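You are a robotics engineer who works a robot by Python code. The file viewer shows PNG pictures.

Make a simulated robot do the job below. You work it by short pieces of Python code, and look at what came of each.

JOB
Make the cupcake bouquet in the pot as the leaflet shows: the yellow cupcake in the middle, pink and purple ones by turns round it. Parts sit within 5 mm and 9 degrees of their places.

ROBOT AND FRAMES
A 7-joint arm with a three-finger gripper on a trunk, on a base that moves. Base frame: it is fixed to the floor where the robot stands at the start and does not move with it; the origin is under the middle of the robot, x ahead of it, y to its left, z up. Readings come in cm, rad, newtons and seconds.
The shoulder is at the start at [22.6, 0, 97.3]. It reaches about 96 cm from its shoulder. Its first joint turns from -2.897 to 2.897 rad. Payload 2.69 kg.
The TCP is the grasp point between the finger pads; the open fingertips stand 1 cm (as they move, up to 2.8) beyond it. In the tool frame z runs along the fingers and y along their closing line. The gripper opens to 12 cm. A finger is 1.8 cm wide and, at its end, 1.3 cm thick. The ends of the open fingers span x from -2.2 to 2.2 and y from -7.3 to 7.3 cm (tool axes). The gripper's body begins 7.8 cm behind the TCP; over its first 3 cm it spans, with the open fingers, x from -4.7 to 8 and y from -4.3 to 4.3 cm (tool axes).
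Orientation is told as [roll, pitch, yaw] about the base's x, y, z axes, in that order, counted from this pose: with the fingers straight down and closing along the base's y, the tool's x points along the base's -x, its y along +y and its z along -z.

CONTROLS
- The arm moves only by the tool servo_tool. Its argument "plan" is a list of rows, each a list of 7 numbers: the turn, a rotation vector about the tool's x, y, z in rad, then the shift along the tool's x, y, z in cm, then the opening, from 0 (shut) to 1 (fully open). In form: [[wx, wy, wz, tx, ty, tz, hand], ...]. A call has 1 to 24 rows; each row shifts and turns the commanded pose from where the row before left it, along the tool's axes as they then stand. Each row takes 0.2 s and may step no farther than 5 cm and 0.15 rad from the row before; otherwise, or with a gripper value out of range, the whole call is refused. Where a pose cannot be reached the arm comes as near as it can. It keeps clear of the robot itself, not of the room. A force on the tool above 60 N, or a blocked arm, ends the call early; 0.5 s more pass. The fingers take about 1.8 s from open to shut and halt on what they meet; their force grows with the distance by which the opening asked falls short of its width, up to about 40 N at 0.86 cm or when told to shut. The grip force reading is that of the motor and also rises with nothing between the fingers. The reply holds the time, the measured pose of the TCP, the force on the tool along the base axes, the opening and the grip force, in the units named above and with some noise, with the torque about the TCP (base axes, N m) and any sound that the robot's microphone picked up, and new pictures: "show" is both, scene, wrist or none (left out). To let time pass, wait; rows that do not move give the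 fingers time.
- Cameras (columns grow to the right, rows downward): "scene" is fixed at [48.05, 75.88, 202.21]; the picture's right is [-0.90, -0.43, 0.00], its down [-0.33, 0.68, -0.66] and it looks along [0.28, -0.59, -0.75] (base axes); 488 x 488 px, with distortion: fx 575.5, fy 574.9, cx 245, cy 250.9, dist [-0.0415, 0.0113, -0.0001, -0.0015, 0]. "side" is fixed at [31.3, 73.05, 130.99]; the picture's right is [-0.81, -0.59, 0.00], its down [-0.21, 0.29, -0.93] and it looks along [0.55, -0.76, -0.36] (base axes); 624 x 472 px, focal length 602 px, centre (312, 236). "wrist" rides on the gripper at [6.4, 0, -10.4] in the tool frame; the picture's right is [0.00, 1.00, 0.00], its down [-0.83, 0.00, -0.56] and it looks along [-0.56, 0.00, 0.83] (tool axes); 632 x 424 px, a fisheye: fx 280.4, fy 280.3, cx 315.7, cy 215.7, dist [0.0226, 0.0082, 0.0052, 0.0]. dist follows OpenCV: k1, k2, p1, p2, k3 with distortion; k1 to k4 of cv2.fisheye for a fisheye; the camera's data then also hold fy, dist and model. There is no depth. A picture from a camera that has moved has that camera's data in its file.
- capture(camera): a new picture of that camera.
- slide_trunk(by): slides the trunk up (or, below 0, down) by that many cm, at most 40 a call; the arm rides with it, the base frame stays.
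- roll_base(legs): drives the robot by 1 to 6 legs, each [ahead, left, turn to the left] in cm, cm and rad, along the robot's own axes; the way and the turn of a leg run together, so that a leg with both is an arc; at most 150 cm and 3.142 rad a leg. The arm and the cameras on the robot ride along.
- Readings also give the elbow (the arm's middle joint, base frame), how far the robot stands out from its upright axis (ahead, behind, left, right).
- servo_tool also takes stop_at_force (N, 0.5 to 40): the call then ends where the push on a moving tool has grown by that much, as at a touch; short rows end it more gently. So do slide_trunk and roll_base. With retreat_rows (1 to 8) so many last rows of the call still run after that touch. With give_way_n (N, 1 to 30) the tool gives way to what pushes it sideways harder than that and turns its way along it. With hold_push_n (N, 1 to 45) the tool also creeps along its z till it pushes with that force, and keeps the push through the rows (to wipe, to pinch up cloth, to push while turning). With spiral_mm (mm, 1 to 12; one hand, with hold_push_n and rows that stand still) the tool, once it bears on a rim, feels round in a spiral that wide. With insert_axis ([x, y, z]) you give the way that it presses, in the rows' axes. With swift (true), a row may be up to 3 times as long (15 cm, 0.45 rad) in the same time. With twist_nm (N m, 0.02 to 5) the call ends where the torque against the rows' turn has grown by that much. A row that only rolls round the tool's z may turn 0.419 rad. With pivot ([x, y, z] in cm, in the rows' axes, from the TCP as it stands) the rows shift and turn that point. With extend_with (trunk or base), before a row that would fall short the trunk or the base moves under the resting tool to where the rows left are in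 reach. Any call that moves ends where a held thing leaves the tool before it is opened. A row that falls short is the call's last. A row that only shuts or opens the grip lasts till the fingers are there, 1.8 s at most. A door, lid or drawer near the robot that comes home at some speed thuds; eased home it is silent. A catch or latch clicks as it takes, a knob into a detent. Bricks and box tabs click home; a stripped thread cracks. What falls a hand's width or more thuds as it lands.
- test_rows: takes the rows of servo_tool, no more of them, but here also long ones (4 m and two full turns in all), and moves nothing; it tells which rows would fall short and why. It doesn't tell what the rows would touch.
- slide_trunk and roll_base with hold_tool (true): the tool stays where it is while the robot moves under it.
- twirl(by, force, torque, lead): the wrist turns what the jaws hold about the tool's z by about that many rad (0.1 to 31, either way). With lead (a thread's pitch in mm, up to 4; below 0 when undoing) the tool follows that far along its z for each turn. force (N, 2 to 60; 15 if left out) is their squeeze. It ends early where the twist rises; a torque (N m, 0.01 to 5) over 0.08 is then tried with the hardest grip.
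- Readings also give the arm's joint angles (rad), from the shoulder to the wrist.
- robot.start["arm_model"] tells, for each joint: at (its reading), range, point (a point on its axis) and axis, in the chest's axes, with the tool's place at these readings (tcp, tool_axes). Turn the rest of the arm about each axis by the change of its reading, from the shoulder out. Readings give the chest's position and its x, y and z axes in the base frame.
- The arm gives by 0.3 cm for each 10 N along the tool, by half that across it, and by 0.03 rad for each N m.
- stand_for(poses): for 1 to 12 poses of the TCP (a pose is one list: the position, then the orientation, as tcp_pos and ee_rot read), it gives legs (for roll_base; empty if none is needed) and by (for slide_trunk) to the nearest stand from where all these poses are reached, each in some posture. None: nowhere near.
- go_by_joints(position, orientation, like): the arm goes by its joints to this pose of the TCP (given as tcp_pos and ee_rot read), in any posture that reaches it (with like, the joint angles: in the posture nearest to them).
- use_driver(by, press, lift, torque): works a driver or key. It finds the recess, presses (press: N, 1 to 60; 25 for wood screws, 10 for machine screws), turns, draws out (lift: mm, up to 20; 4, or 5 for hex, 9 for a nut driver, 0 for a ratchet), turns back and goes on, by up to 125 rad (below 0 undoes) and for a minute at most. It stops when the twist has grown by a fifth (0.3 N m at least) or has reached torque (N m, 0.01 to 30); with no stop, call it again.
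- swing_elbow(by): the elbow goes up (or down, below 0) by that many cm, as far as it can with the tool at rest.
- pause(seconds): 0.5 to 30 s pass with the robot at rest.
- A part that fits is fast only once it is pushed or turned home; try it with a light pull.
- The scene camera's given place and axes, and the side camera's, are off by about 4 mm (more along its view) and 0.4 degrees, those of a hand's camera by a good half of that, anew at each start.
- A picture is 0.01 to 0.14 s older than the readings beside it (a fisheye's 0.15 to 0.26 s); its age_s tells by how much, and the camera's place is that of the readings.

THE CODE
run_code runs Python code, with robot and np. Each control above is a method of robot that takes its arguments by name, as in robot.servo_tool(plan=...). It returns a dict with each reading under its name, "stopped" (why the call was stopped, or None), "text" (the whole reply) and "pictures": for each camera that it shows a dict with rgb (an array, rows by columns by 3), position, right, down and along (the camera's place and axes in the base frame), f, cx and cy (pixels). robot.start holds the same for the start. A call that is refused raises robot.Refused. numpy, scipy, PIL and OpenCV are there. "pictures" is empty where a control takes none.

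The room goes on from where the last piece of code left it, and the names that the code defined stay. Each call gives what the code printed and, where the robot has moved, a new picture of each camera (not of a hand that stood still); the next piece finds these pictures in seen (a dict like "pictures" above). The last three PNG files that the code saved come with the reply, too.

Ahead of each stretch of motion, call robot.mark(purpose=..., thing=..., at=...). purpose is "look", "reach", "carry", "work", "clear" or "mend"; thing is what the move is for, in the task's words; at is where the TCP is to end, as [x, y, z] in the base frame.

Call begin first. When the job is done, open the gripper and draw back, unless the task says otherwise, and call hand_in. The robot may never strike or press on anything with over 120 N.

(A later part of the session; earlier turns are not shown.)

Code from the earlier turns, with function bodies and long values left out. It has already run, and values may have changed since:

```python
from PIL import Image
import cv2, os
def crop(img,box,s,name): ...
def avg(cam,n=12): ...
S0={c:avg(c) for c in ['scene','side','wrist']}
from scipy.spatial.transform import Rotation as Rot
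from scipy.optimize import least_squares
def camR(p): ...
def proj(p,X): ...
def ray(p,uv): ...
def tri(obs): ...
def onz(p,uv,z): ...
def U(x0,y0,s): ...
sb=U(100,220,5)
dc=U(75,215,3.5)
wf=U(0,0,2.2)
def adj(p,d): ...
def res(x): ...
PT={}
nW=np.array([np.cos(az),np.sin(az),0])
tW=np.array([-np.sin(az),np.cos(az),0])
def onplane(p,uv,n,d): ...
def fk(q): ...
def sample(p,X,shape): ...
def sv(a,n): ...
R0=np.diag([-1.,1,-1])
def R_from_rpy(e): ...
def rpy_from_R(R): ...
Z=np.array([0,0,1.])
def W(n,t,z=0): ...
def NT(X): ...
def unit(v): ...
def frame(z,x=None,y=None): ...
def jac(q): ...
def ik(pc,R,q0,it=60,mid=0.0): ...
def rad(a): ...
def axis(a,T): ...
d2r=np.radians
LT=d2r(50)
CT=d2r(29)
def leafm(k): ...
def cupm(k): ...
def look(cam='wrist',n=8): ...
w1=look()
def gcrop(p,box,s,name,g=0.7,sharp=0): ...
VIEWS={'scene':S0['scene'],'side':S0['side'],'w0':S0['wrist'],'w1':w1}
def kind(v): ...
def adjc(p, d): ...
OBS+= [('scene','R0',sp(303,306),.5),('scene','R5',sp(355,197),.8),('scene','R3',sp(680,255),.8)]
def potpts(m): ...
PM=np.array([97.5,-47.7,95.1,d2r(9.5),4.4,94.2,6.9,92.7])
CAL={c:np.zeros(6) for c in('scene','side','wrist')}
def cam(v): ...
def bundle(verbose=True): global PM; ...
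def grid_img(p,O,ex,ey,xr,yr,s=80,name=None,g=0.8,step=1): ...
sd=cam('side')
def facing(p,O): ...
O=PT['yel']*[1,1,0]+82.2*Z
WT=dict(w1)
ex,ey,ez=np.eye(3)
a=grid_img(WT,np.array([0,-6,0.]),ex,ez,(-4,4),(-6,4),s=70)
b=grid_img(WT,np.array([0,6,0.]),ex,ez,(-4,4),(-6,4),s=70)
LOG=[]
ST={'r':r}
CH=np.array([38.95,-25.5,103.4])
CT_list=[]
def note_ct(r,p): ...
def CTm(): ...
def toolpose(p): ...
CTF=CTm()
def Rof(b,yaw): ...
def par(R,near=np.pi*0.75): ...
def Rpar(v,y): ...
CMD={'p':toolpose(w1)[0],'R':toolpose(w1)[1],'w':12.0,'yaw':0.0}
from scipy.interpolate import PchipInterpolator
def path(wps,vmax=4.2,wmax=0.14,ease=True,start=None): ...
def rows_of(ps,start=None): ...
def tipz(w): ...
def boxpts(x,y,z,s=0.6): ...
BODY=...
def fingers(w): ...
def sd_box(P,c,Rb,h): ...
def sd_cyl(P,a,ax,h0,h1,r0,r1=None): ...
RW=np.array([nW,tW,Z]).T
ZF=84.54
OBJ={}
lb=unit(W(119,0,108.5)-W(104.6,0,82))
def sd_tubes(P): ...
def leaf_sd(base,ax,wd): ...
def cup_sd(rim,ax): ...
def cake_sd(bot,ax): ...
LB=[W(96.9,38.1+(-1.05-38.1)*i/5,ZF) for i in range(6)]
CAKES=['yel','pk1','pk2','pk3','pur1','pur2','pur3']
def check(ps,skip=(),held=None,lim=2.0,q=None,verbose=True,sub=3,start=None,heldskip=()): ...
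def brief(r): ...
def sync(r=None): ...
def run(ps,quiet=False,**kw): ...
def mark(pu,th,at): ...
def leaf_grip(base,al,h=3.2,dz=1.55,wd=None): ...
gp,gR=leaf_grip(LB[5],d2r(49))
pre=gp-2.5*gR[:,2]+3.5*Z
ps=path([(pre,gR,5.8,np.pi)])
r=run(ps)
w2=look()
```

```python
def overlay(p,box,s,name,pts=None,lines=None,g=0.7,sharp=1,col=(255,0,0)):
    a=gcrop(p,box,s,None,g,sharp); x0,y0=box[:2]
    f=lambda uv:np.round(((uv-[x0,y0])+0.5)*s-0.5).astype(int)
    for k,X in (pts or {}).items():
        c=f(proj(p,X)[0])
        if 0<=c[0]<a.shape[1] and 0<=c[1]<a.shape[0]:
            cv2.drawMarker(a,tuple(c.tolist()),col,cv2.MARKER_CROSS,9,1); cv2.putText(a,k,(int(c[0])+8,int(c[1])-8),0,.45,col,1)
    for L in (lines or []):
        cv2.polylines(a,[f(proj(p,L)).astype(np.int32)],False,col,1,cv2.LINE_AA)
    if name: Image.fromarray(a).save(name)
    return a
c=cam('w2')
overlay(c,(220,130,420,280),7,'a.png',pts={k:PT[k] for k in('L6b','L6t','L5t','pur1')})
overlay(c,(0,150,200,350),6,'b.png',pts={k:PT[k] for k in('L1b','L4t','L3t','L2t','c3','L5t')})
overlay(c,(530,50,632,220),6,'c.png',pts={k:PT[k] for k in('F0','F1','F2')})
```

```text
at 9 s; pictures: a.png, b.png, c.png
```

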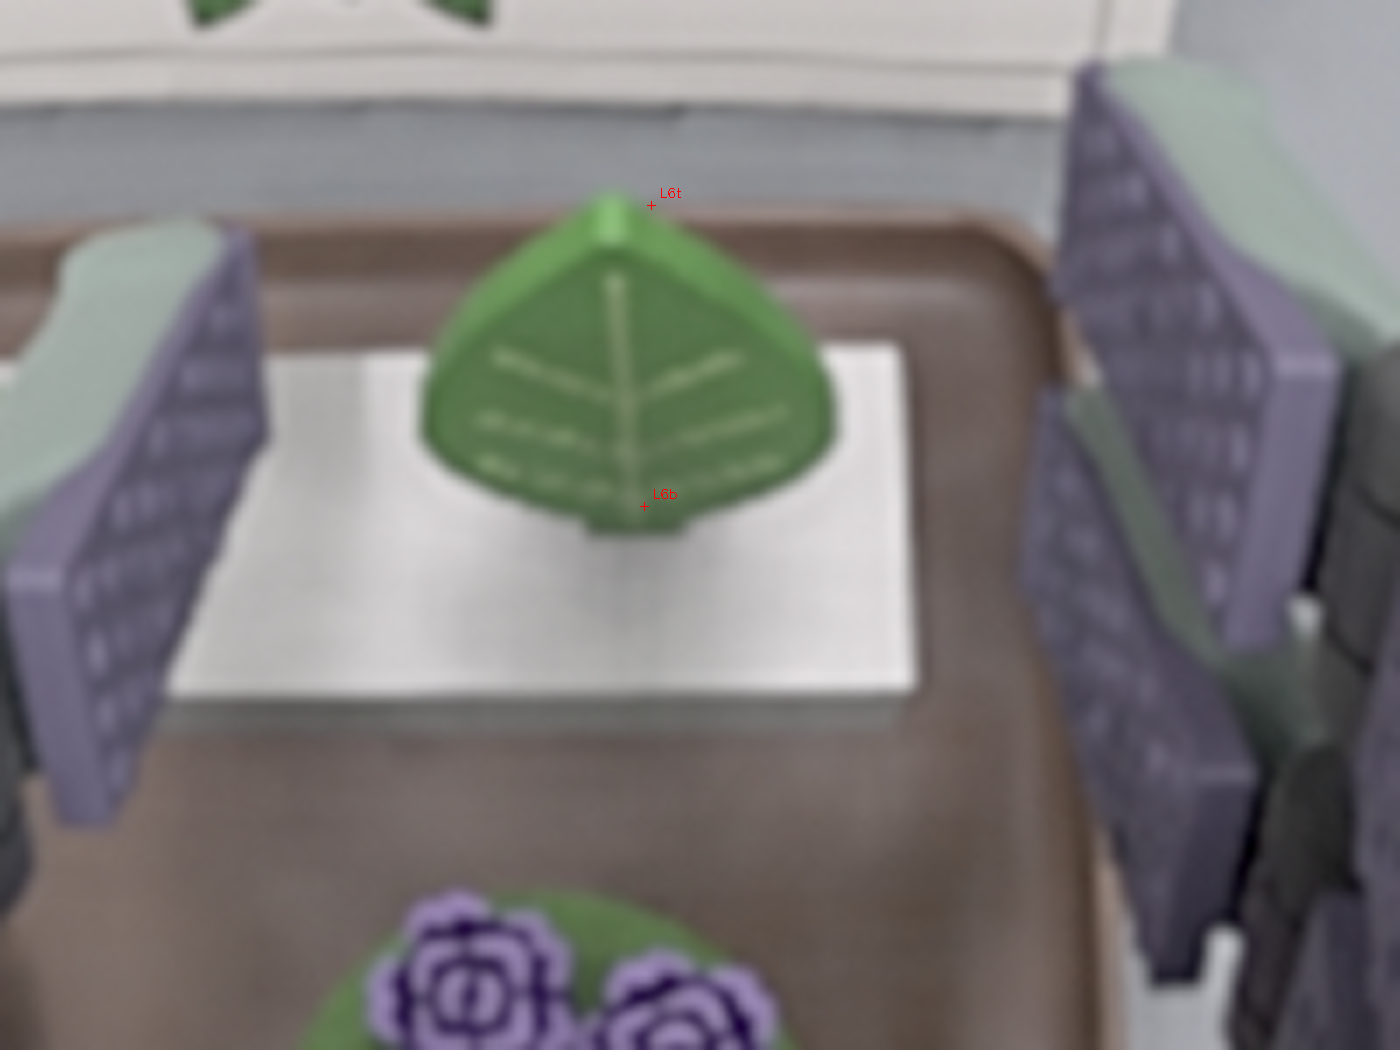

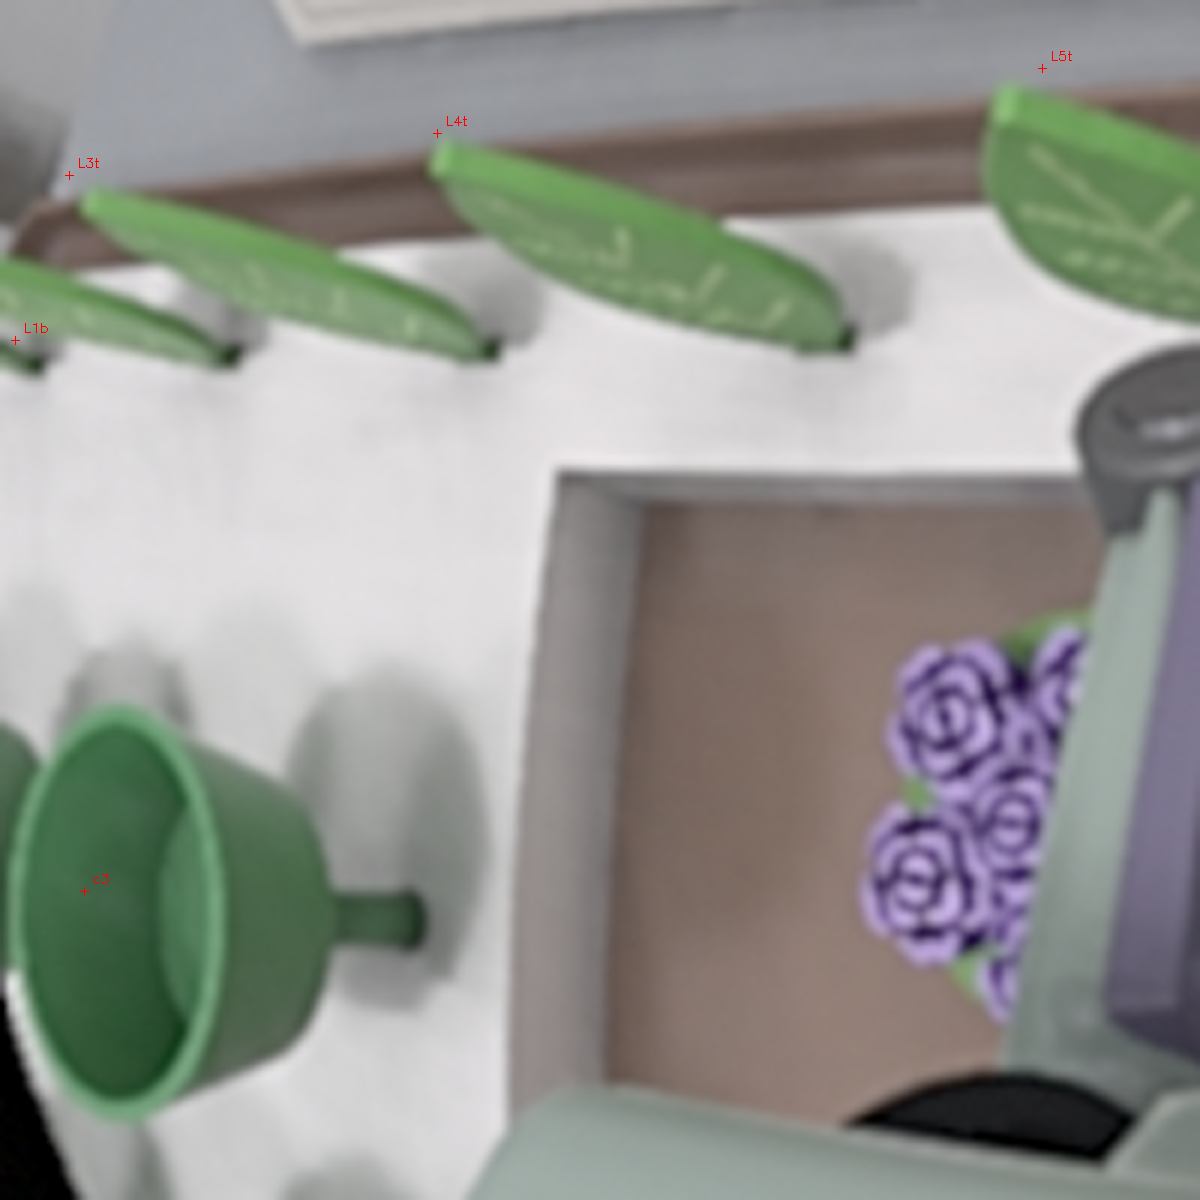

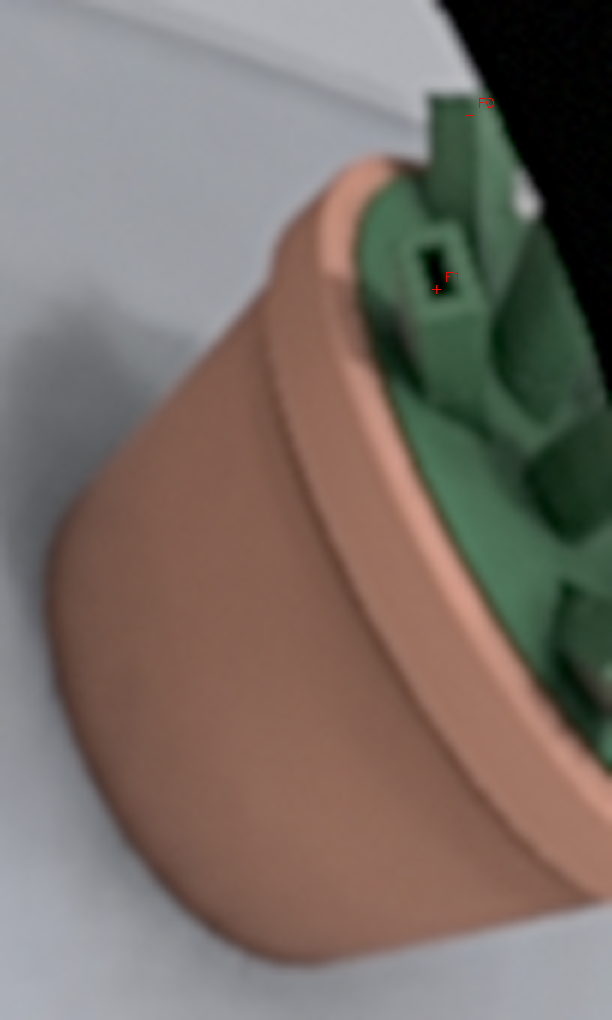

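```python
u=U(220,130,7)
OBS+=[('w2','L6t',u(611,217),.5),('w2','L6b',u(636,513),.7),('w2','Fc',u(917,690),.4),('w2','Hc',u(901,343),.4)]
u=U(0,150,6)
OBS+=[('w2','Gc',u(556,469),.4),('w2','L5t',u(1006,103),.6),('w2','L4t',u(443,159),.6),('w2','L3t',u(92,201),.7),('w2','L4b',u(826,339),1),('w2','L3b',u(480,350),1.2),('w2','L2b',u(226,355),1.2),('w2','L1b',u(33,365),1.2),('w2','c3',u(116,913),1.5),('w2','s3',u(410,920),.7),('w2','pur2',u(1015,825),1),('w2','pur1',wf(652,654),1),('w2','F1',U(530,50,6)(436,269),.5)]
OBS+=[('scene','Fc',sb(709,136),.5),('scene','Gc',sb(447,436),.5),('scene','L4b',sb(473,350),1),('scene','L3b',sb(375,457),1),('scene','L2b',sb(275,569),1),('w1','s3',U(440,20,5)(582,801),.6),('scene','s3',sb(535,540),.7),
      ('w1','s7',U(440,20,5)(722,474),.6),('scene','s7',sb(814,706),.7),('side','s7',dc(853,508),.5),('w1','s6',U(440,20,5)(656,641),.6),('scene','s6',sb(672,622),.7),('side','s6',dc(717,437),.5)]
overlay(cam('w0'),(290,270,470,345),7.5,'a.png',pts={k:PT[k] for k in('L6b','L6t','L5t','L4t','L3t','c3')})
a=gcrop(w1,(120,165,205,280),9,'b.png',sharp=1); a=gcrop(w1,(415,145,520,300),7,'c.png',sharp=1)
```

```text
at 9 s; pictures: a.png, b.png, c.png
```

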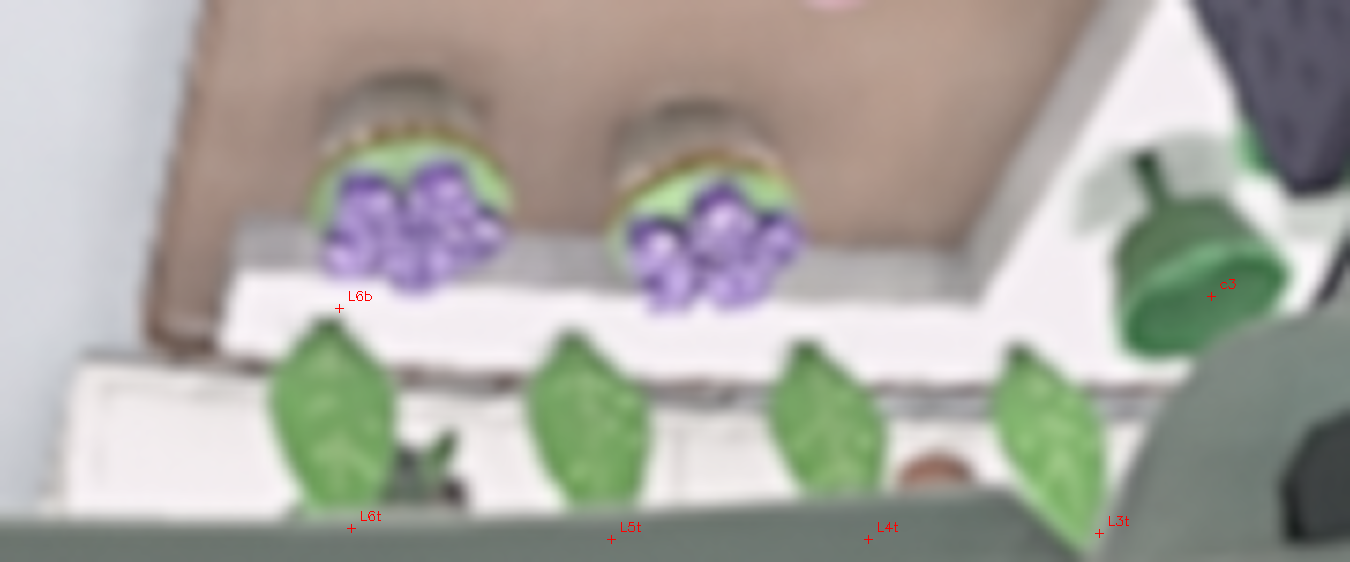

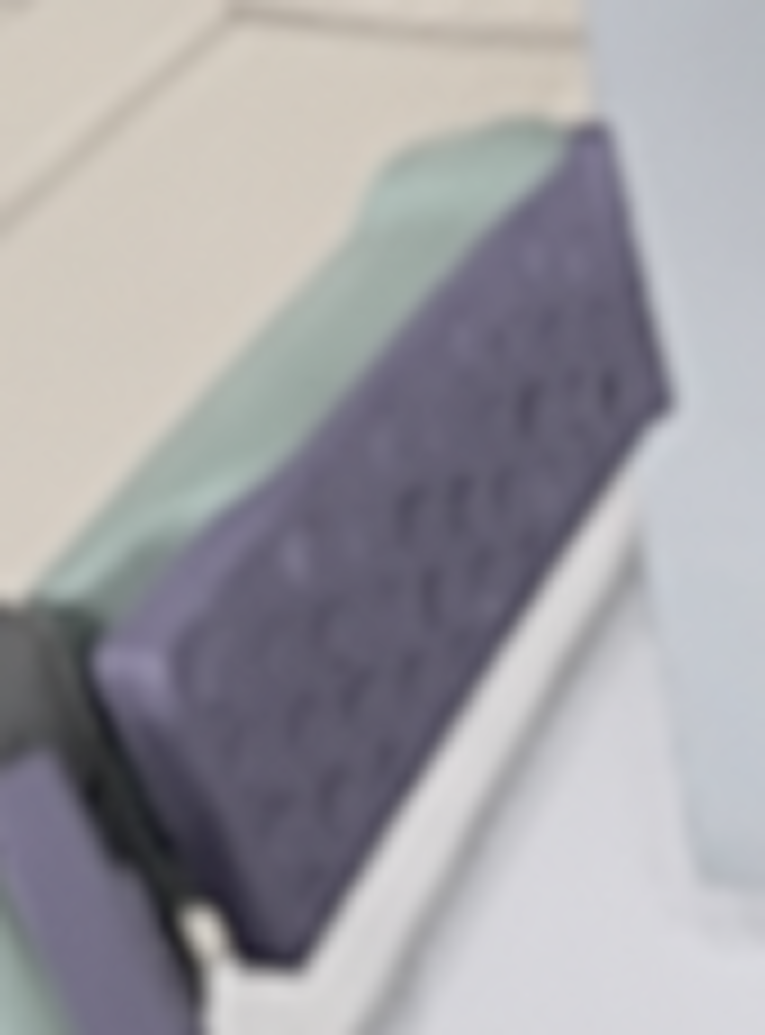

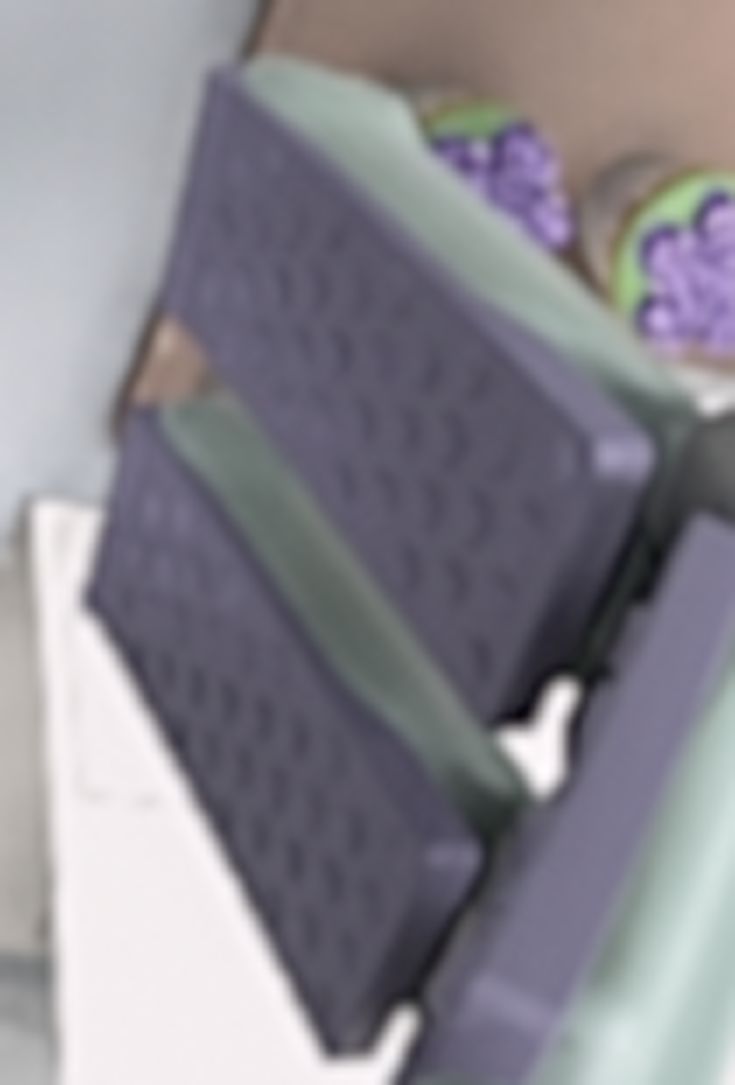

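```python
u=U(290,270,7.5)
OBS+=[('w0','Fc',u(236,267),.5),('w0','Hc',u(216,355),.6),('w0','Gc',u(980,303),.5),('w0','L6b',u(329,325),.7),('w0','L5b',u(572,337),.7),('w0','L4b',u(804,347),.7),('w0','L3b',u(1018,352),.7),('w0','L3t',u(1088,555),1.2),('w0','s3',u(1145,160),.6),('w0','c3',u(1207,305),1)]
CTF=CTm(); print(CTF[0],[c[0] for c in CT_list],[Rot.from_matrix(CTF[1].T@c[1]).as_rotvec()*57.3 for c in CT_list])
PAD=[]
u=U(120,165,9); PAD+=[(0,-1,.9,0,u(606,122)),(0,-1,-.9,0,u(676,408)),(0,-1,.9,1,u(160,660)),(0,-1,-.9,1,u(305,970))]
u=U(415,145,7); PAD+=[(0,1,2.2,0,u(212,68)),(0,1,.4,0,u(166,315)),(0,1,-.4,0,u(135,408)),(0,1,-2.2,0,u(85,602)),(0,1,2.2,1,u(598,455)),(0,1,-.4,1,u(435,855)),(0,1,-2.2,1,u(327,1060))]
u=U(220,130,7); PAD+=[(1,-1,.9,0,u(250,231)),(1,-1,-.9,0,u(271,438)),(1,-1,.9,1,u(58,573)),(1,-1,-.9,1,u(112,826)),(1,1,2.2,0,u(1076,64)),(1,1,.4,0,u(1053,290)),(1,1,-.4,0,u(1043,392)),(1,1,-2.2,0,u(1022,575)),(1,1,2.2,1,u(1280,362)),(1,1,-2.2,1,u(1153,988)),(1,1,-.4,1,u(1205,772))]
def toolcam(cal=None):
    q=dict(w1); q['position']=CTF[0]; q['right'],q['down'],q['along']=CTF[1].T; return adjc(q,CAL['wrist'] if cal is None else cal)
def padres(cal,e):
    X=np.array([[x+e[4],sg*((11.99,5.81)[i]/2+e[3])+e[5],e[i]-b*e[2]] for i,sg,x,b,uv in PAD])
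    return (proj(toolcam(cal),X)-np.array([p[4] for p in PAD])).ravel()
s=least_squares(lambda x:np.r_[padres(x[:6],np.r_[x[6:],0,0])/0.7,x[:3]/0.3,x[3:6]/0.01,(x[6]-1)/0.05,x[9]/0.03],np.r_[np.zeros(6),1,2.7,5,0])
print(s.x[:3],s.x[3:6]*57.3,s.x[6:],padres(s.x[:6],np.r_[s.x[6:],0,0]))
PADE=np.array([1,2.7,5,0,0,0.])
def bundle(verbose=True):
    global PM,PADE
    pk=set(potpts(PM)); fkeys=sorted({k for v,k,uv,s in OBS if k not in pk and sum(o[1]==k for o in OBS)>1})
    obs=[o for o in OBS if o[1] in pk or o[1] in fkeys]; vs=sorted({o[0] for o in obs})
    byv={v:[o for o in obs if o[0]==v] for v in vs}
    X0=[tri([(cam(v),uv) for v,kk,uv,s in obs if kk==k])[0] for k in fkeys]
    wv=[v for v in vs if kind(v)=='wrist']; nw=6*len(wv)
    def unpack(x):
        cal={c:x[6*i:6*i+6] for i,c in enumerate(('scene','side','wrist'))}
        P=potpts(x[18:26]); P.update(zip(fkeys,x[32+nw:].reshape(-1,3))); return cal,P,dict(zip(wv,x[32:32+nw].reshape(-1,6)))
    def res(x,det=False):
        cal,P,ex=unpack(x); r=[]; D=[]
        for c in cal:
            s=([.3,.3,.5],0.006) if c!='wrist' else ([.2,.2,.3],0.005)
            r+=list(cal[c][:3]/s[0])+list(cal[c][3:]/s[1])
        e=x[26:32]; r+=list(padres(cal['wrist'],e)/1.0)+[(e[0]-1)/.08,e[3]/.03,e[4]/.05,e[5]/.05]
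        for v in wv: r+=list(ex[v][:3]/0.02)+list(ex[v][3:]/0.0005)
        for v in vs:
            c=adjc(VIEWS[v],cal[kind(v)]+ex.get(v,0)); o=byv[v]
            e=proj(c,np.array([P[a[1]] for a in o]))-np.array([a[2] for a in o]); r+=list((e/np.array([a[3] for a in o])[:,None]).ravel())
            if det: D+=[(v,a[1],ee) for a,ee in zip(o,e)]
        for grp in (['c1','c2','c3','c4','c5','c6','c7'],['A','B','C','D','E','Fc','Gc','Hc']+[f'L{i}b' for i in range(1,7)]+[f's{i}' for i in range(1,8)],['lfTL','lfTR'],[f'L{i}t' for i in range(1,7)]):
            z=np.array([P[k][2] for k in grp if k in P]); r+=list((z-z.mean())/0.04)
        return D if det else np.array(r)
    x0=np.r_[CAL['scene'],CAL['side'],CAL['wrist'],PM,PADE,np.zeros(nw),np.concatenate(X0)]
    s=least_squares(res,x0,loss='soft_l1',x_scale='jac',max_nfev=25)
    cal,P,ex=unpack(s.x); CAL.update(cal); PM=s.x[18:26].copy(); PADE=s.x[26:32].copy(); PT.update(P)
    sd=np.sqrt(np.diag(np.linalg.inv(s.jac.T@s.jac)))
    if verbose:
        for c in cal: print(c,cal[c]*[1,1,1,57.3,57.3,57.3])
        print('wrist sd',sd[12:18]*[1,1,1,57.3,57.3,57.3],'pad',PADE,'ex',{v:np.abs(e[:3]).max().round(2) for v,e in ex.items()})
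        print('pot',PM*[1,1,1,57.3,1,1,1,1],'sd',sd[18:26]*[1,1,1,57.3,1,1,1,1])
        print([(v,k,tuple(np.round(e,1).tolist())) for v,k,e in res(s.x,True) if np.linalg.norm(e)>1.1])
bundle()
for k in sorted(PT):
    if k[0] in 'LcsABCDEGHyp' or k=='Fc': print(k,NT(PT[k]))
```

```text
[  6.36  -0.04 -10.42] [array([  6.28,  -0.16, -10.44]), array([  6.3 ,  -0.01, -10.43]), array([  6.5 ,   0.05, -10.4 ])] [array([-0.06, -0.07, -0.08]), array([-0.05,  0.07, -0.04]), array([0.11, 0.  , 0.11])]
[ 0.04  0.2  -0.14] [ 0.81  0.43 -0.06] [1.01 2.77 4.83 0.17] [-0.42 -0.67 -0.96 -0.92  0.3  -0.39  0.13  2.21  0.24  0.01 -0.73 -1.4   0.29 -0.77 -0.14  0.2  -0.01 -1.51 -0.91 -0.   -0.72  2.24 -1.23 -0.84 -1.23  0.07
  2.36 -0.45  1.7   0.97  1.54  0.01  1.46  0.28  1.37 -0.79  0.97  1.19 -1.2  -0.82 -1.15  1.49 -1.55 -0.19]
scene [ 0.06  0.14  0.19 -0.12  0.05 -0.14]
side [ 0.33  0.35  0.12  0.49  0.01 -0.16]
wrist [ 0.34  0.09 -0.15  0.16 -0.2   0.01]
wrist sd [0.1  0.07 0.12 0.11 0.11 0.09] pad [ 0.97  2.73  4.79  0.18 -0.03  0.15] ex {'w0': np.float64(0.01), 'w1': np.float64(0.01), 'w2': np.float64(0.0)}
pot [ 97.   -46.6   96.03   8.08   4.11  95.     6.77  93.58] sd [0.09 0.06 0.15 0.36 0.03 0.14 0.04 0.14]
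[('scene', 'L1t', (-1.4, 0.3)), ('scene', 'L2t', (-1.2, 0.5)), ('scene', 'L6t', (-1.2, -0.1)), ('scene', 'L1b', (1.6, -0.5)), ('scene', 'L5b', (0.4, -1.4)), ('scene', 'L3b', (1.1, -1.0)), ('side', 'L3t', (2.1, -0.3)), ('side', 'L6b', (-1.2, -0.0)), ('w0', 'pur1', (0.5, 1.8)), ('w0', 'pur2', (1.4, 2.3)), ('w0', 'pur3', (0.5, 1.4)), ('w0', 'pk1', (0.6, 2.0)), ('w0', 'trayNR', (0.1, 1.2)), ('w0', 'L3b', (0.6, -1.1)), ('w0', 'L3t', (0.0, -1.8)), ('w1', 'c4', (1.0, 0.8)), ('w1', 'D', (-0.6, -1.2)), ('w1', 'pur2', (-0.1, 1.3)), ('w1', 's3', (-0.7, -1.0)), ('w2', 'L3b', (-0.2, -1.2)), ('w2', 'L2b', (-1.5, -0.5)), ('w2', 'L1b', (-1.3, -0.7)), ('w2', 'c3', (-3.2, -1.4)), ('w2', 's3', (-1.1, -0.6)), ('w2', 'F1', (-0.2, 5.6))]
A [98.58 41.04 84.52]
B [76.7  40.91 84.51]
C [76.59 25.02 84.53]
D [68.77 24.9  84.53]
E [68.77 20.02 84.51]
Fc [94.96 -4.15 84.51]
Gc [94.64 19.83 84.53]
Hc [99.1  -4.1  84.53]
L1b [96.54 38.13 84.52]
L1t [96.23 37.92 92.68]
L2b [96.67 30.35 84.52]
L2t [96.33 30.04 92.68]
L3b [96.77 22.36 84.52]
L3t [96.25 22.16 92.66]
L4b [96.79 14.56 84.53]
L4t [96.32 14.49 92.68]
L5b [96.97  6.66 84.52]
L5t [96.47  6.81 92.68]
L6b [96.99 -1.04 84.53]
L6t [96.6  -0.97 92.68]
c1 [87.27 38.44 90.4 ]
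c2 [87.2  30.51 90.4 ]
c3 [87.21 22.46 90.39]
c4 [79.32 38.42 90.4 ]
c5 [79.28 30.45 90.41]
c6 [79.26 22.43 90.42]
c7 [71.29 22.39 90.43]
pa [101.81 -29.76  94.24]
pb [ 98.96 -32.83  94.19]
pc [103.06 -34.05  95.1 ]
pk1 [76.55  8.42 87.27]
pk2 [67.81 12.86 87.42]
pk3 [70.1  31.04 87.37]
pur1 [89.77 -0.21 87.23]
pur2 [89.94  8.77 87.3 ]
pur3 [74.74 -0.41 87.4 ]
s3 [87.22 22.32 84.53]
s6 [79.25 22.5  84.54]
s7 [71.22 22.53 84.53]
yel [70.26 39.02 87.2 ]
at 9 s; pictures: none, as the robot has not moved
```

```python
from scipy.sparse import lil_matrix
INTR=np.zeros(5)
def adji(p,k):
    if p.get('model')!='fisheye': return p
    q=dict(p); q['f']=p['f']*(1+k[0]); q['fy']=p['fy']*(1+k[0]); q['cx']=p['cx']+k[1]; q['cy']=p['cy']+k[2]; q['dist']=np.array(p['dist'])+[k[3],k[4],0,0]; return q
EX={}
def cam(v): return adji(adjc(VIEWS[v],CAL[kind(v)]+EX.get(v,0)),INTR)
def toolcam(cal=None,k=None):
    q=dict(w1); q['position']=CTF[0]; q['right'],q['down'],q['along']=CTF[1].T; return adji(adjc(q,CAL['wrist'] if cal is None else cal),INTR if k is None else k)
def padres(cal,e,k=None):
    X=np.array([[x+e[4],sg*((11.99,5.81)[i]/2+e[3])+e[5],e[i]-b*e[2]] for i,sg,x,b,uv in PAD])
    return (proj(toolcam(cal,k),X)-np.array([p[4] for p in PAD])).ravel()
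def bundle(verbose=True,sp_=0.02,sr=0.0005,si=1e-3,spad=1.0,commit=True,loss='soft_l1'):
    global PM,PADE,INTR
    pk=set(potpts(PM)); fkeys=sorted({k for v,k,uv,s in OBS if k not in pk and sum(o[1]==k for o in OBS)>1})
    obs=[o for o in OBS if o[1] in pk or o[1] in fkeys]; vs=sorted({o[0] for o in obs})
    byv={v:[o for o in obs if o[0]==v] for v in vs}
    X0=[tri([(cam(v),uv) for v,kk,uv,s in obs if kk==k])[0] for k in fkeys]
    wv=[v for v in vs if kind(v)=='wrist']; nw=6*len(wv)
    def unpack(x):
        cal={c:x[6*i:6*i+6] for i,c in enumerate(('scene','side','wrist'))}
        P=potpts(x[18:26]); P.update(zip(fkeys,x[37+nw:].reshape(-1,3))); return cal,P,dict(zip(wv,x[37:37+nw].reshape(-1,6)))
    def res(x,det=False):
        cal,P,ex=unpack(x); r=[]; D=[]; k=x[32:37]
        for c in cal:
            s=([.3,.3,.5],0.006) if c!='wrist' else ([.2,.2,.3],0.005)
            r+=list(cal[c][:3]/s[0])+list(cal[c][3:]/s[1])
        e=x[26:32]; r+=list(padres(cal['wrist'],e,k)/spad)+[(e[0]-1)/.08,e[3]/.15,e[4]/.05,e[5]/.05]
        r+=list(k/(si*np.array([.02,4,4,.02,.01])))
        for v in wv: r+=list(ex[v][:3]/sp_)+list(ex[v][3:]/sr)
        for v in vs:
            c=adji(adjc(VIEWS[v],cal[kind(v)]+ex.get(v,0)),k); o=byv[v]
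            e=proj(c,np.array([P[a[1]] for a in o]))-np.array([a[2] for a in o]); r+=list((e/np.array([a[3] for a in o])[:,None]).ravel())
            if det: D+=[(v,a[1],ee) for a,ee in zip(o,e)]
        for grp in (['c1','c2','c3','c4','c5','c6','c7'],['A','B','C','D','E','Fc','Gc','Hc']+[f'L{i}b' for i in range(1,7)]+[f's{i}' for i in range(1,8)],['lfTL','lfTR'],[f'L{i}t' for i in range(1,7)]):
            z=np.array([P[k][2] for k in grp if k in P]); r+=list((z-z.mean())/0.04)
        return D if det else np.array(r)
    x0=np.r_[CAL['scene'],CAL['side'],CAL['wrist'],PM,PADE,INTR,np.zeros(nw),np.concatenate(X0)]
    s=least_squares(res,x0,loss=loss,x_scale='jac',max_nfev=25)
    cal,P,ex=unpack(s.x)
    if commit: CAL.update(cal); PM=s.x[18:26].copy(); PADE=s.x[26:32].copy(); INTR=s.x[32:37].copy(); PT.update(P); EX.update(ex)
    sd=np.sqrt(np.diag(np.linalg.inv(s.jac.T@s.jac)))
    if verbose:
        D=[1,1,1,57.3,57.3,57.3]; print('cost %.1f'%s.cost,{c:cal[c]*D for c in cal})
        print('wrist sd',sd[12:18]*D,'pad',s.x[26:32],'intr',s.x[32:37]*[100,1,1,100,100],'ex',{v:e*D for v,e in ex.items()})
        print('pot',s.x[18:26]*[1,1,1,57.3,1,1,1,1],'sd',sd[18:26]*[1,1,1,57.3,1,1,1,1],'L6b',NT(P['L6b']),'L6t',NT(P['L6t']))
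        print([(v,k,tuple(np.round(e,1).tolist())) for v,k,e in res(s.x,True) if np.linalg.norm(e)>1.4]); print()
bundle(commit=False); bundle(commit=False,sp_=0.2,sr=0.004); bundle(commit=False,si=1); bundle(commit=False,spad=20,loss='linear')
```

```text
cost 86.5 {'scene': array([ 0.07,  0.14,  0.16, -0.11,  0.06, -0.13]), 'side': array([ 0.33,  0.3 ,  0.1 ,  0.5 ,  0.02, -0.15]), 'wrist': array([ 0.35,  0.11, -0.24,  0.16, -0.21,  0.02])}
wrist sd [0.1  0.08 0.12 0.11 0.11 0.09] pad [ 0.97  2.75  4.82  0.23 -0.03  0.15] intr [-0. -0.  0. -0. -0.] ex {'w0': array([ 0.01, -0.  ,  0.  ,  0.  ,  0.04, -0.01]), 'w1': array([-0.01,  0.  ,  0.  , -0.01, -0.02, -0.01]), 'w2': array([ 0.  ,  0.  , -0.  , -0.  , -0.01,  0.03])}
pot [ 96.96 -46.59  96.11   8.07   4.1   95.08   6.77  93.66] sd [0.09 0.06 0.14 0.36 0.03 0.14 0.04 0.14] L6b [96.95 -1.04 84.61] L6t [96.57 -0.98 92.76]
[('scene', 'L1t', (-1.4, 0.3)), ('scene', 'L1b', (1.6, -0.5)), ('scene', 'L5b', (0.4, -1.4)), ('scene', 'L3b', (1.1, -1.0)), ('side', 'L3t', (2.0, -0.3)), ('w0', 'pur1', (0.5, 1.8)), ('w0', 'pur2', (1.4, 2.3)), ('w0', 'pur3', (0.5, 1.4)), ('w0', 'pk1', (0.6, 2.0)), ('w0', 'L3t', (0.0, -1.8)), ('w2', 'L2b', (-1.5, -0.5)), ('w2', 'L1b', (-1.3, -0.7)), ('w2', 'c3', (-3.2, -1.5)), ('w2', 'F1', (-0.2, 5.6))]

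cost 62.1 {'scene': array([ 0.04,  0.16, -0.2 , -0.12,  0.06, -0.02]), 'side': array([ 0.12,  0.09, -0.16,  0.4 ,  0.1 , -0.07]), 'wrist': array([ 0.15,  0.13, -0.23,  0.38,  0.01,  0.04])}
wrist sd [0.07 0.08 0.11 0.22 0.19 0.11] pad [ 1.    2.78  4.84  0.22 -0.02  0.01] intr [-0. -0.  0. -0. -0.] ex {'w0': array([ 0.23,  0.28,  0.15, -0.03,  0.14, -0.11]), 'w1': array([-0.09,  0.08, -0.  , -0.07,  0.02,  0.09]), 'w2': array([ 0.2 ,  0.19, -0.05, -0.14, -0.7 ,  0.75])}
pot [ 96.97 -46.7   96.06   8.11   4.11  95.03   6.76  93.58] sd [0.25 0.22 0.24 0.38 0.04 0.23 0.05 0.24] L6b [96.73 -0.85 84.76] L6t [96.32 -0.89 92.88]
[('scene', 'L1t', (-1.4, 0.2)), ('w0', 'pur1', (0.2, 1.7)), ('w0', 'pur2', (1.0, 2.3)), ('w0', 'pk1', (0.3, 1.6)), ('w2', 'c3', (-1.7, -0.5))]

cost 84.0 {'scene': array([ 0.07,  0.17,  0.06, -0.1 ,  0.06, -0.12]), 'side': array([ 0.34,  0.38,  0.02,  0.54,  0.02, -0.15]), 'wrist': array([ 0.3 ,  0.17, -0.26, -0.11, -0.4 ,  0.07])}
wrist sd [0.13 0.1  0.14 0.24 0.43 0.1 ] pad [ 0.96  2.73  4.84  0.23 -0.06  0.12] intr [-0.29 -1.26  1.77  1.54 -1.16] ex {'w0': array([ 0.01,  0.  ,  0.  ,  0.  ,  0.03, -0.01]), 'w1': array([-0.01,  0.  ,  0.  , -0.01, -0.01, -0.  ]), 'w2': array([ 0.  ,  0.  , -0.  , -0.  , -0.01,  0.02])}
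pot [ 96.94 -46.59  96.13   8.03   4.11  95.1    6.78  93.68] sd [0.1  0.07 0.17 0.36 0.03 0.16 0.05 0.16] L6b [96.94 -1.02 84.58] L6t [96.54 -0.95 92.75]
[('scene', 'L1t', (-1.4, 0.3)), ('scene', 'L1b', (1.4, -0.6)), ('scene', 'L3b', (1.0, -1.0)), ('side', 'L3t', (1.8, -0.3)), ('w0', 'pur1', (0.7, 1.8)), ('w0', 'pur2', (1.4, 2.2)), ('w0', 'pk1', (0.5, 2.0)), ('w0', 'L3t', (0.1, -1.5)), ('w2', 'L2b', (-1.5, -0.4)), ('w2', 'c3', (-2.3, -1.3)), ('w2', 'F1', (-0.2, 5.5))]

cost 90.8 {'scene': array([ 0.01,  0.1 ,  0.7 , -0.08,  0.08, -0.19]), 'side': array([ 0.34,  0.25,  0.57,  0.52,  0.03, -0.23]), 'wrist': array([ 0.51,  0.2 , -0.23,  0.19, -0.37,  0.06])}
wrist sd [0.07 0.09 0.22 0.12 0.08 0.1 ] pad [0.99 2.6  5.   0.08 0.   0.02] intr [-0.  0.  0. -0. -0.] ex {'w0': array([ 0.01, -0.  ,  0.  ,  0.01,  0.03, -0.02]), 'w1': array([-0.01,  0.  , -0.  , -0.  , -0.01, -0.04]), 'w2': array([ 0.  ,  0.  , -0.  , -0.  , -0.02,  0.06])}
pot [ 97.01 -46.56  96.17   7.82   4.1   95.14   6.82  93.82] sd [0.12 0.05 0.22 0.28 0.03 0.22 0.04 0.21] L6b [96.85 -1.13 84.71] L6t [96.46 -1.09 92.79]
[('scene', 'L1b', (1.6, -0.4)), ('scene', 'L3b', (1.2, -0.9)), ('side', 'L3t', (1.8, 0.1)), ('w0', 'pur1', (0.3, 1.7)), ('w0', 'pur2', (1.2, 2.0)), ('w0', 'pur3', (0.3, 1.6)), ('w0', 'pk1', (0.4, 2.0)), ('w0', 'trayNR', (0.0, 1.5)), ('w0', 'L3t', (0.2, -1.9)), ('w1', 's3', (-0.5, -1.3)), ('w2', 'L3b', (-0.2, -1.5)), ('w2', 'c3', (-2.7, -2.7)), ('w2', 'F1', (-0.2, 1.9))]
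at 9 s; pictures: none, as the robot has not moved
```

```python
def adjt(p,d):  # pose error of a view, in the tool frame about the TCP
    if p.get('model')!='fisheye' or np.all(d==0): return p
    tp,tR=toolpose(p); Rw=tR@Rot.from_rotvec(d[3:]).as_matrix()@tR.T; q=dict(p)
    q['position']=tp+tR@d[:3]+Rw@(p['position']-tp); q['right'],q['down'],q['along']=(Rw@camR(p)).T; return q
def cam(v): return adjc(adjt(VIEWS[v],EX.get(v,np.zeros(6))),CAL[kind(v)])
def truepose(v): return toolpose(adjt(VIEWS[v],EX.get(v,np.zeros(6))))
SEX=np.array([.1,.1,.1,.003,.003,.009])
def bundle(verbose=True,spad=1.0,commit=True,loss='soft_l1'):
    global PM,PADE
    pk=set(potpts(PM)); fkeys=sorted({k for v,k,uv,s in OBS if k not in pk and sum(o[1]==k for o in OBS)>1})
    obs=[o for o in OBS if o[1] in pk or o[1] in fkeys]; vs=sorted({o[0] for o in obs})
    byv={v:[o for o in obs if o[0]==v] for v in vs}
    X0=[tri([(cam(v),uv) for v,kk,uv,s in obs if kk==k])[0] for k in fkeys]
    wv=[v for v in vs if kind(v)=='wrist']; nw=6*len(wv); cache={}
    def unpack(x):
        cal={c:x[6*i:6*i+6] for i,c in enumerate(('scene','side','wrist'))}
        P=potpts(x[18:26]); P.update(zip(fkeys,x[32+nw:].reshape(-1,3))); return cal,P,dict(zip(wv,x[32:32+nw].reshape(-1,6)))
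    def res(x,det=False):
        cal,P,ex=unpack(x); r=[]; D=[]
        for c in cal:
            s=([.3,.3,.5],0.006) if c!='wrist' else ([.2,.2,.3],0.005)
            r+=list(cal[c][:3]/s[0])+list(cal[c][3:]/s[1])
        e=x[26:32]; r+=list(padres(cal['wrist'],e)/spad)+[(e[0]-1)/.08,e[3]/.15,e[4]/.05,e[5]/.05]
        for v in wv: r+=list(ex[v]/SEX)
        for v in vs:
            key=(v,cal[kind(v)].tobytes(),ex[v].tobytes() if v in ex else 0)
            if key not in cache: cache[key]=adjc(adjt(VIEWS[v],ex.get(v,np.zeros(6))),cal[kind(v)])
            c=cache[key]; o=byv[v]
            e=proj(c,np.array([P[a[1]] for a in o]))-np.array([a[2] for a in o]); r+=list((e/np.array([a[3] for a in o])[:,None]).ravel())
            if det: D+=[(v,a[1],ee) for a,ee in zip(o,e)]
        for grp in (['c1','c2','c3','c4','c5','c6','c7'],['A','B','C','D','E','Fc','Gc','Hc']+[f'L{i}b' for i in range(1,7)]+[f's{i}' for i in range(1,8)],['lfTL','lfTR'],[f'L{i}t' for i in range(1,7)]):
            z=np.array([P[k][2] for k in grp if k in P]); r+=list((z-z.mean())/0.04)
        return D if det else np.array(r)
    x0=np.r_[CAL['scene'],CAL['side'],CAL['wrist'],PM,PADE,np.concatenate([EX.get(v,np.zeros(6)) for v in wv]),np.concatenate(X0)]
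    s=least_squares(res,x0,loss=loss,x_scale='jac',max_nfev=20)
    cal,P,ex=unpack(s.x)
    if commit: CAL.update(cal); PM=s.x[18:26].copy(); PADE=s.x[26:32].copy(); PT.update(P); EX.update(ex)
    sd=np.sqrt(np.diag(np.linalg.inv(s.jac.T@s.jac)))
    if verbose:
        D=[1,1,1,57.3,57.3,57.3]; print('cost %.1f'%s.cost,{c:cal[c]*D for c in cal})
        print('wrist sd',sd[12:18]*D,'pad',s.x[26:32]); [print('  ex',v,e*D) for v,e in ex.items()]
        print('pot',s.x[18:26]*[1,1,1,57.3,1,1,1,1],'sd',sd[18:26]*[1,1,1,57.3,1,1,1,1])
        print([(v,k,tuple(np.round(e,1).tolist())) for v,k,e in res(s.x,True) if np.linalg.norm(e)>1.4])
bundle()
for i in range(1,7): print(i,NT(PT[f'L{i}b']),NT(PT[f'L{i}t']))
def tocmd(v,p,R):
    """nominal pose that brings the true tool to (p,R), judged from view v"""
    pn,Rn=toolpose(VIEWS[v]); pt,Rt=truepose(v); return pn+Rn@Rt.T@(p-pt),Rn@Rt.T@R
def resync():
    tp,tR=sync(); CMD.update(p=tp,R=tR,yaw=par(tR,CMD['yaw'])[1])
ZF=PT['L6b'][2]; wd=unit(PT['L2b']-PT['L6b']); print(NT(wd))
base=PT['L6b']*0.6+0.4*np.r_[PT['L6t'][:2],ZF]
gp,gR=tocmd('w2',*leaf_grip(base,d2r(49),wd=wd)); resync()
ps=path([(gp,gR,5.0)],vmax=1.6); check(ps,lim=2)
r=run(ps)
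w3=look(); VIEWS['w3']=w3
overlay(cam('w3'),(200,110,440,280),6,'a.png',pts={k:PT[k] for k in('L6b','L6t','Fc','Hc','pur1')})
gcrop(look('side',3),(270,190,370,290),9,'b.png',g=0.9)
```

```text
cost 60.5 {'scene': array([ 0.  ,  0.13, -0.31, -0.14,  0.04,  0.04]), 'side': array([ 0.02,  0.14, -0.24,  0.41,  0.11, -0.02]), 'wrist': array([ 0.14,  0.13, -0.21,  0.22,  0.06, -0.01])}
wrist sd [0.07 0.09 0.12 0.17 0.16 0.12] pad [ 0.97  2.75  4.82  0.22 -0.05  0.01]
  ex w0 [-0.13  0.06 -0.01 -0.05 -0.03 -0.27]
  ex w1 [-0.02 -0.04 -0.01 -0.03 -0.02  0.2 ]
  ex w2 [-0.06  0.06 -0.06  0.16 -0.06  1.18]
pot [ 97.02 -46.68  96.02   8.06   4.11  94.99   6.77  93.54] sd [0.15 0.12 0.19 0.38 0.03 0.18 0.05 0.18]
[('scene', 'L1t', (-1.4, 0.2)), ('w0', 'pur1', (0.4, 1.7)), ('w0', 'pur2', (1.1, 2.4)), ('w0', 'pk1', (0.5, 2.0)), ('w2', 'c3', (-1.4, -0.2))]
1 [96.85 38.43 84.68] [96.36 38.13 92.83]
2 [96.94 30.69 84.68] [96.42 30.24 92.83]
3 [96.91 22.74 84.68] [96.47 22.51 92.83]
4 [96.86 14.82 84.68] [96.41 14.67 92.83]
5 [96.88  6.96 84.68] [96.43  6.89 92.83]
6 [96.83 -0.85 84.69] [96.43 -0.9  92.83]
[ 0.  1. -0.]
5 rows; ikerr 0.00 q_end [-1.67  1.33  1.45  2.44  2.13  1.13 -0.67] j7 -0.67 -0.67 elbow z min 95 near: [(('fing', 'L6'), 0.3, 4), (('fing', 'foam'), 0.8, 4), (('fing', 'L5'), 1.2, 3), (('fing', 'pur1'), 1.8, 4)]
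t 10.6 stop: None | tcp [95.41 -0.95 88.99] F [-0.2, -0.4, 0.3] T [0.01, 0.0, -0.02] w 4.97 gf 0.1 q [-1.67  1.3   1.43  2.45  2.14  1.16 -0.66] el [47.24 16.35 94.01] trunk 0.3
    ["joints allow a turn about the tool's z of: [2.269, -2.967]"]
    off cmd (n,t,z) [ 0.11 -0.14  0.11] deg [ 0.3  -0.28  0.06]
at 11 s; pictures: scene, wrist, side, a.png, b.png
```

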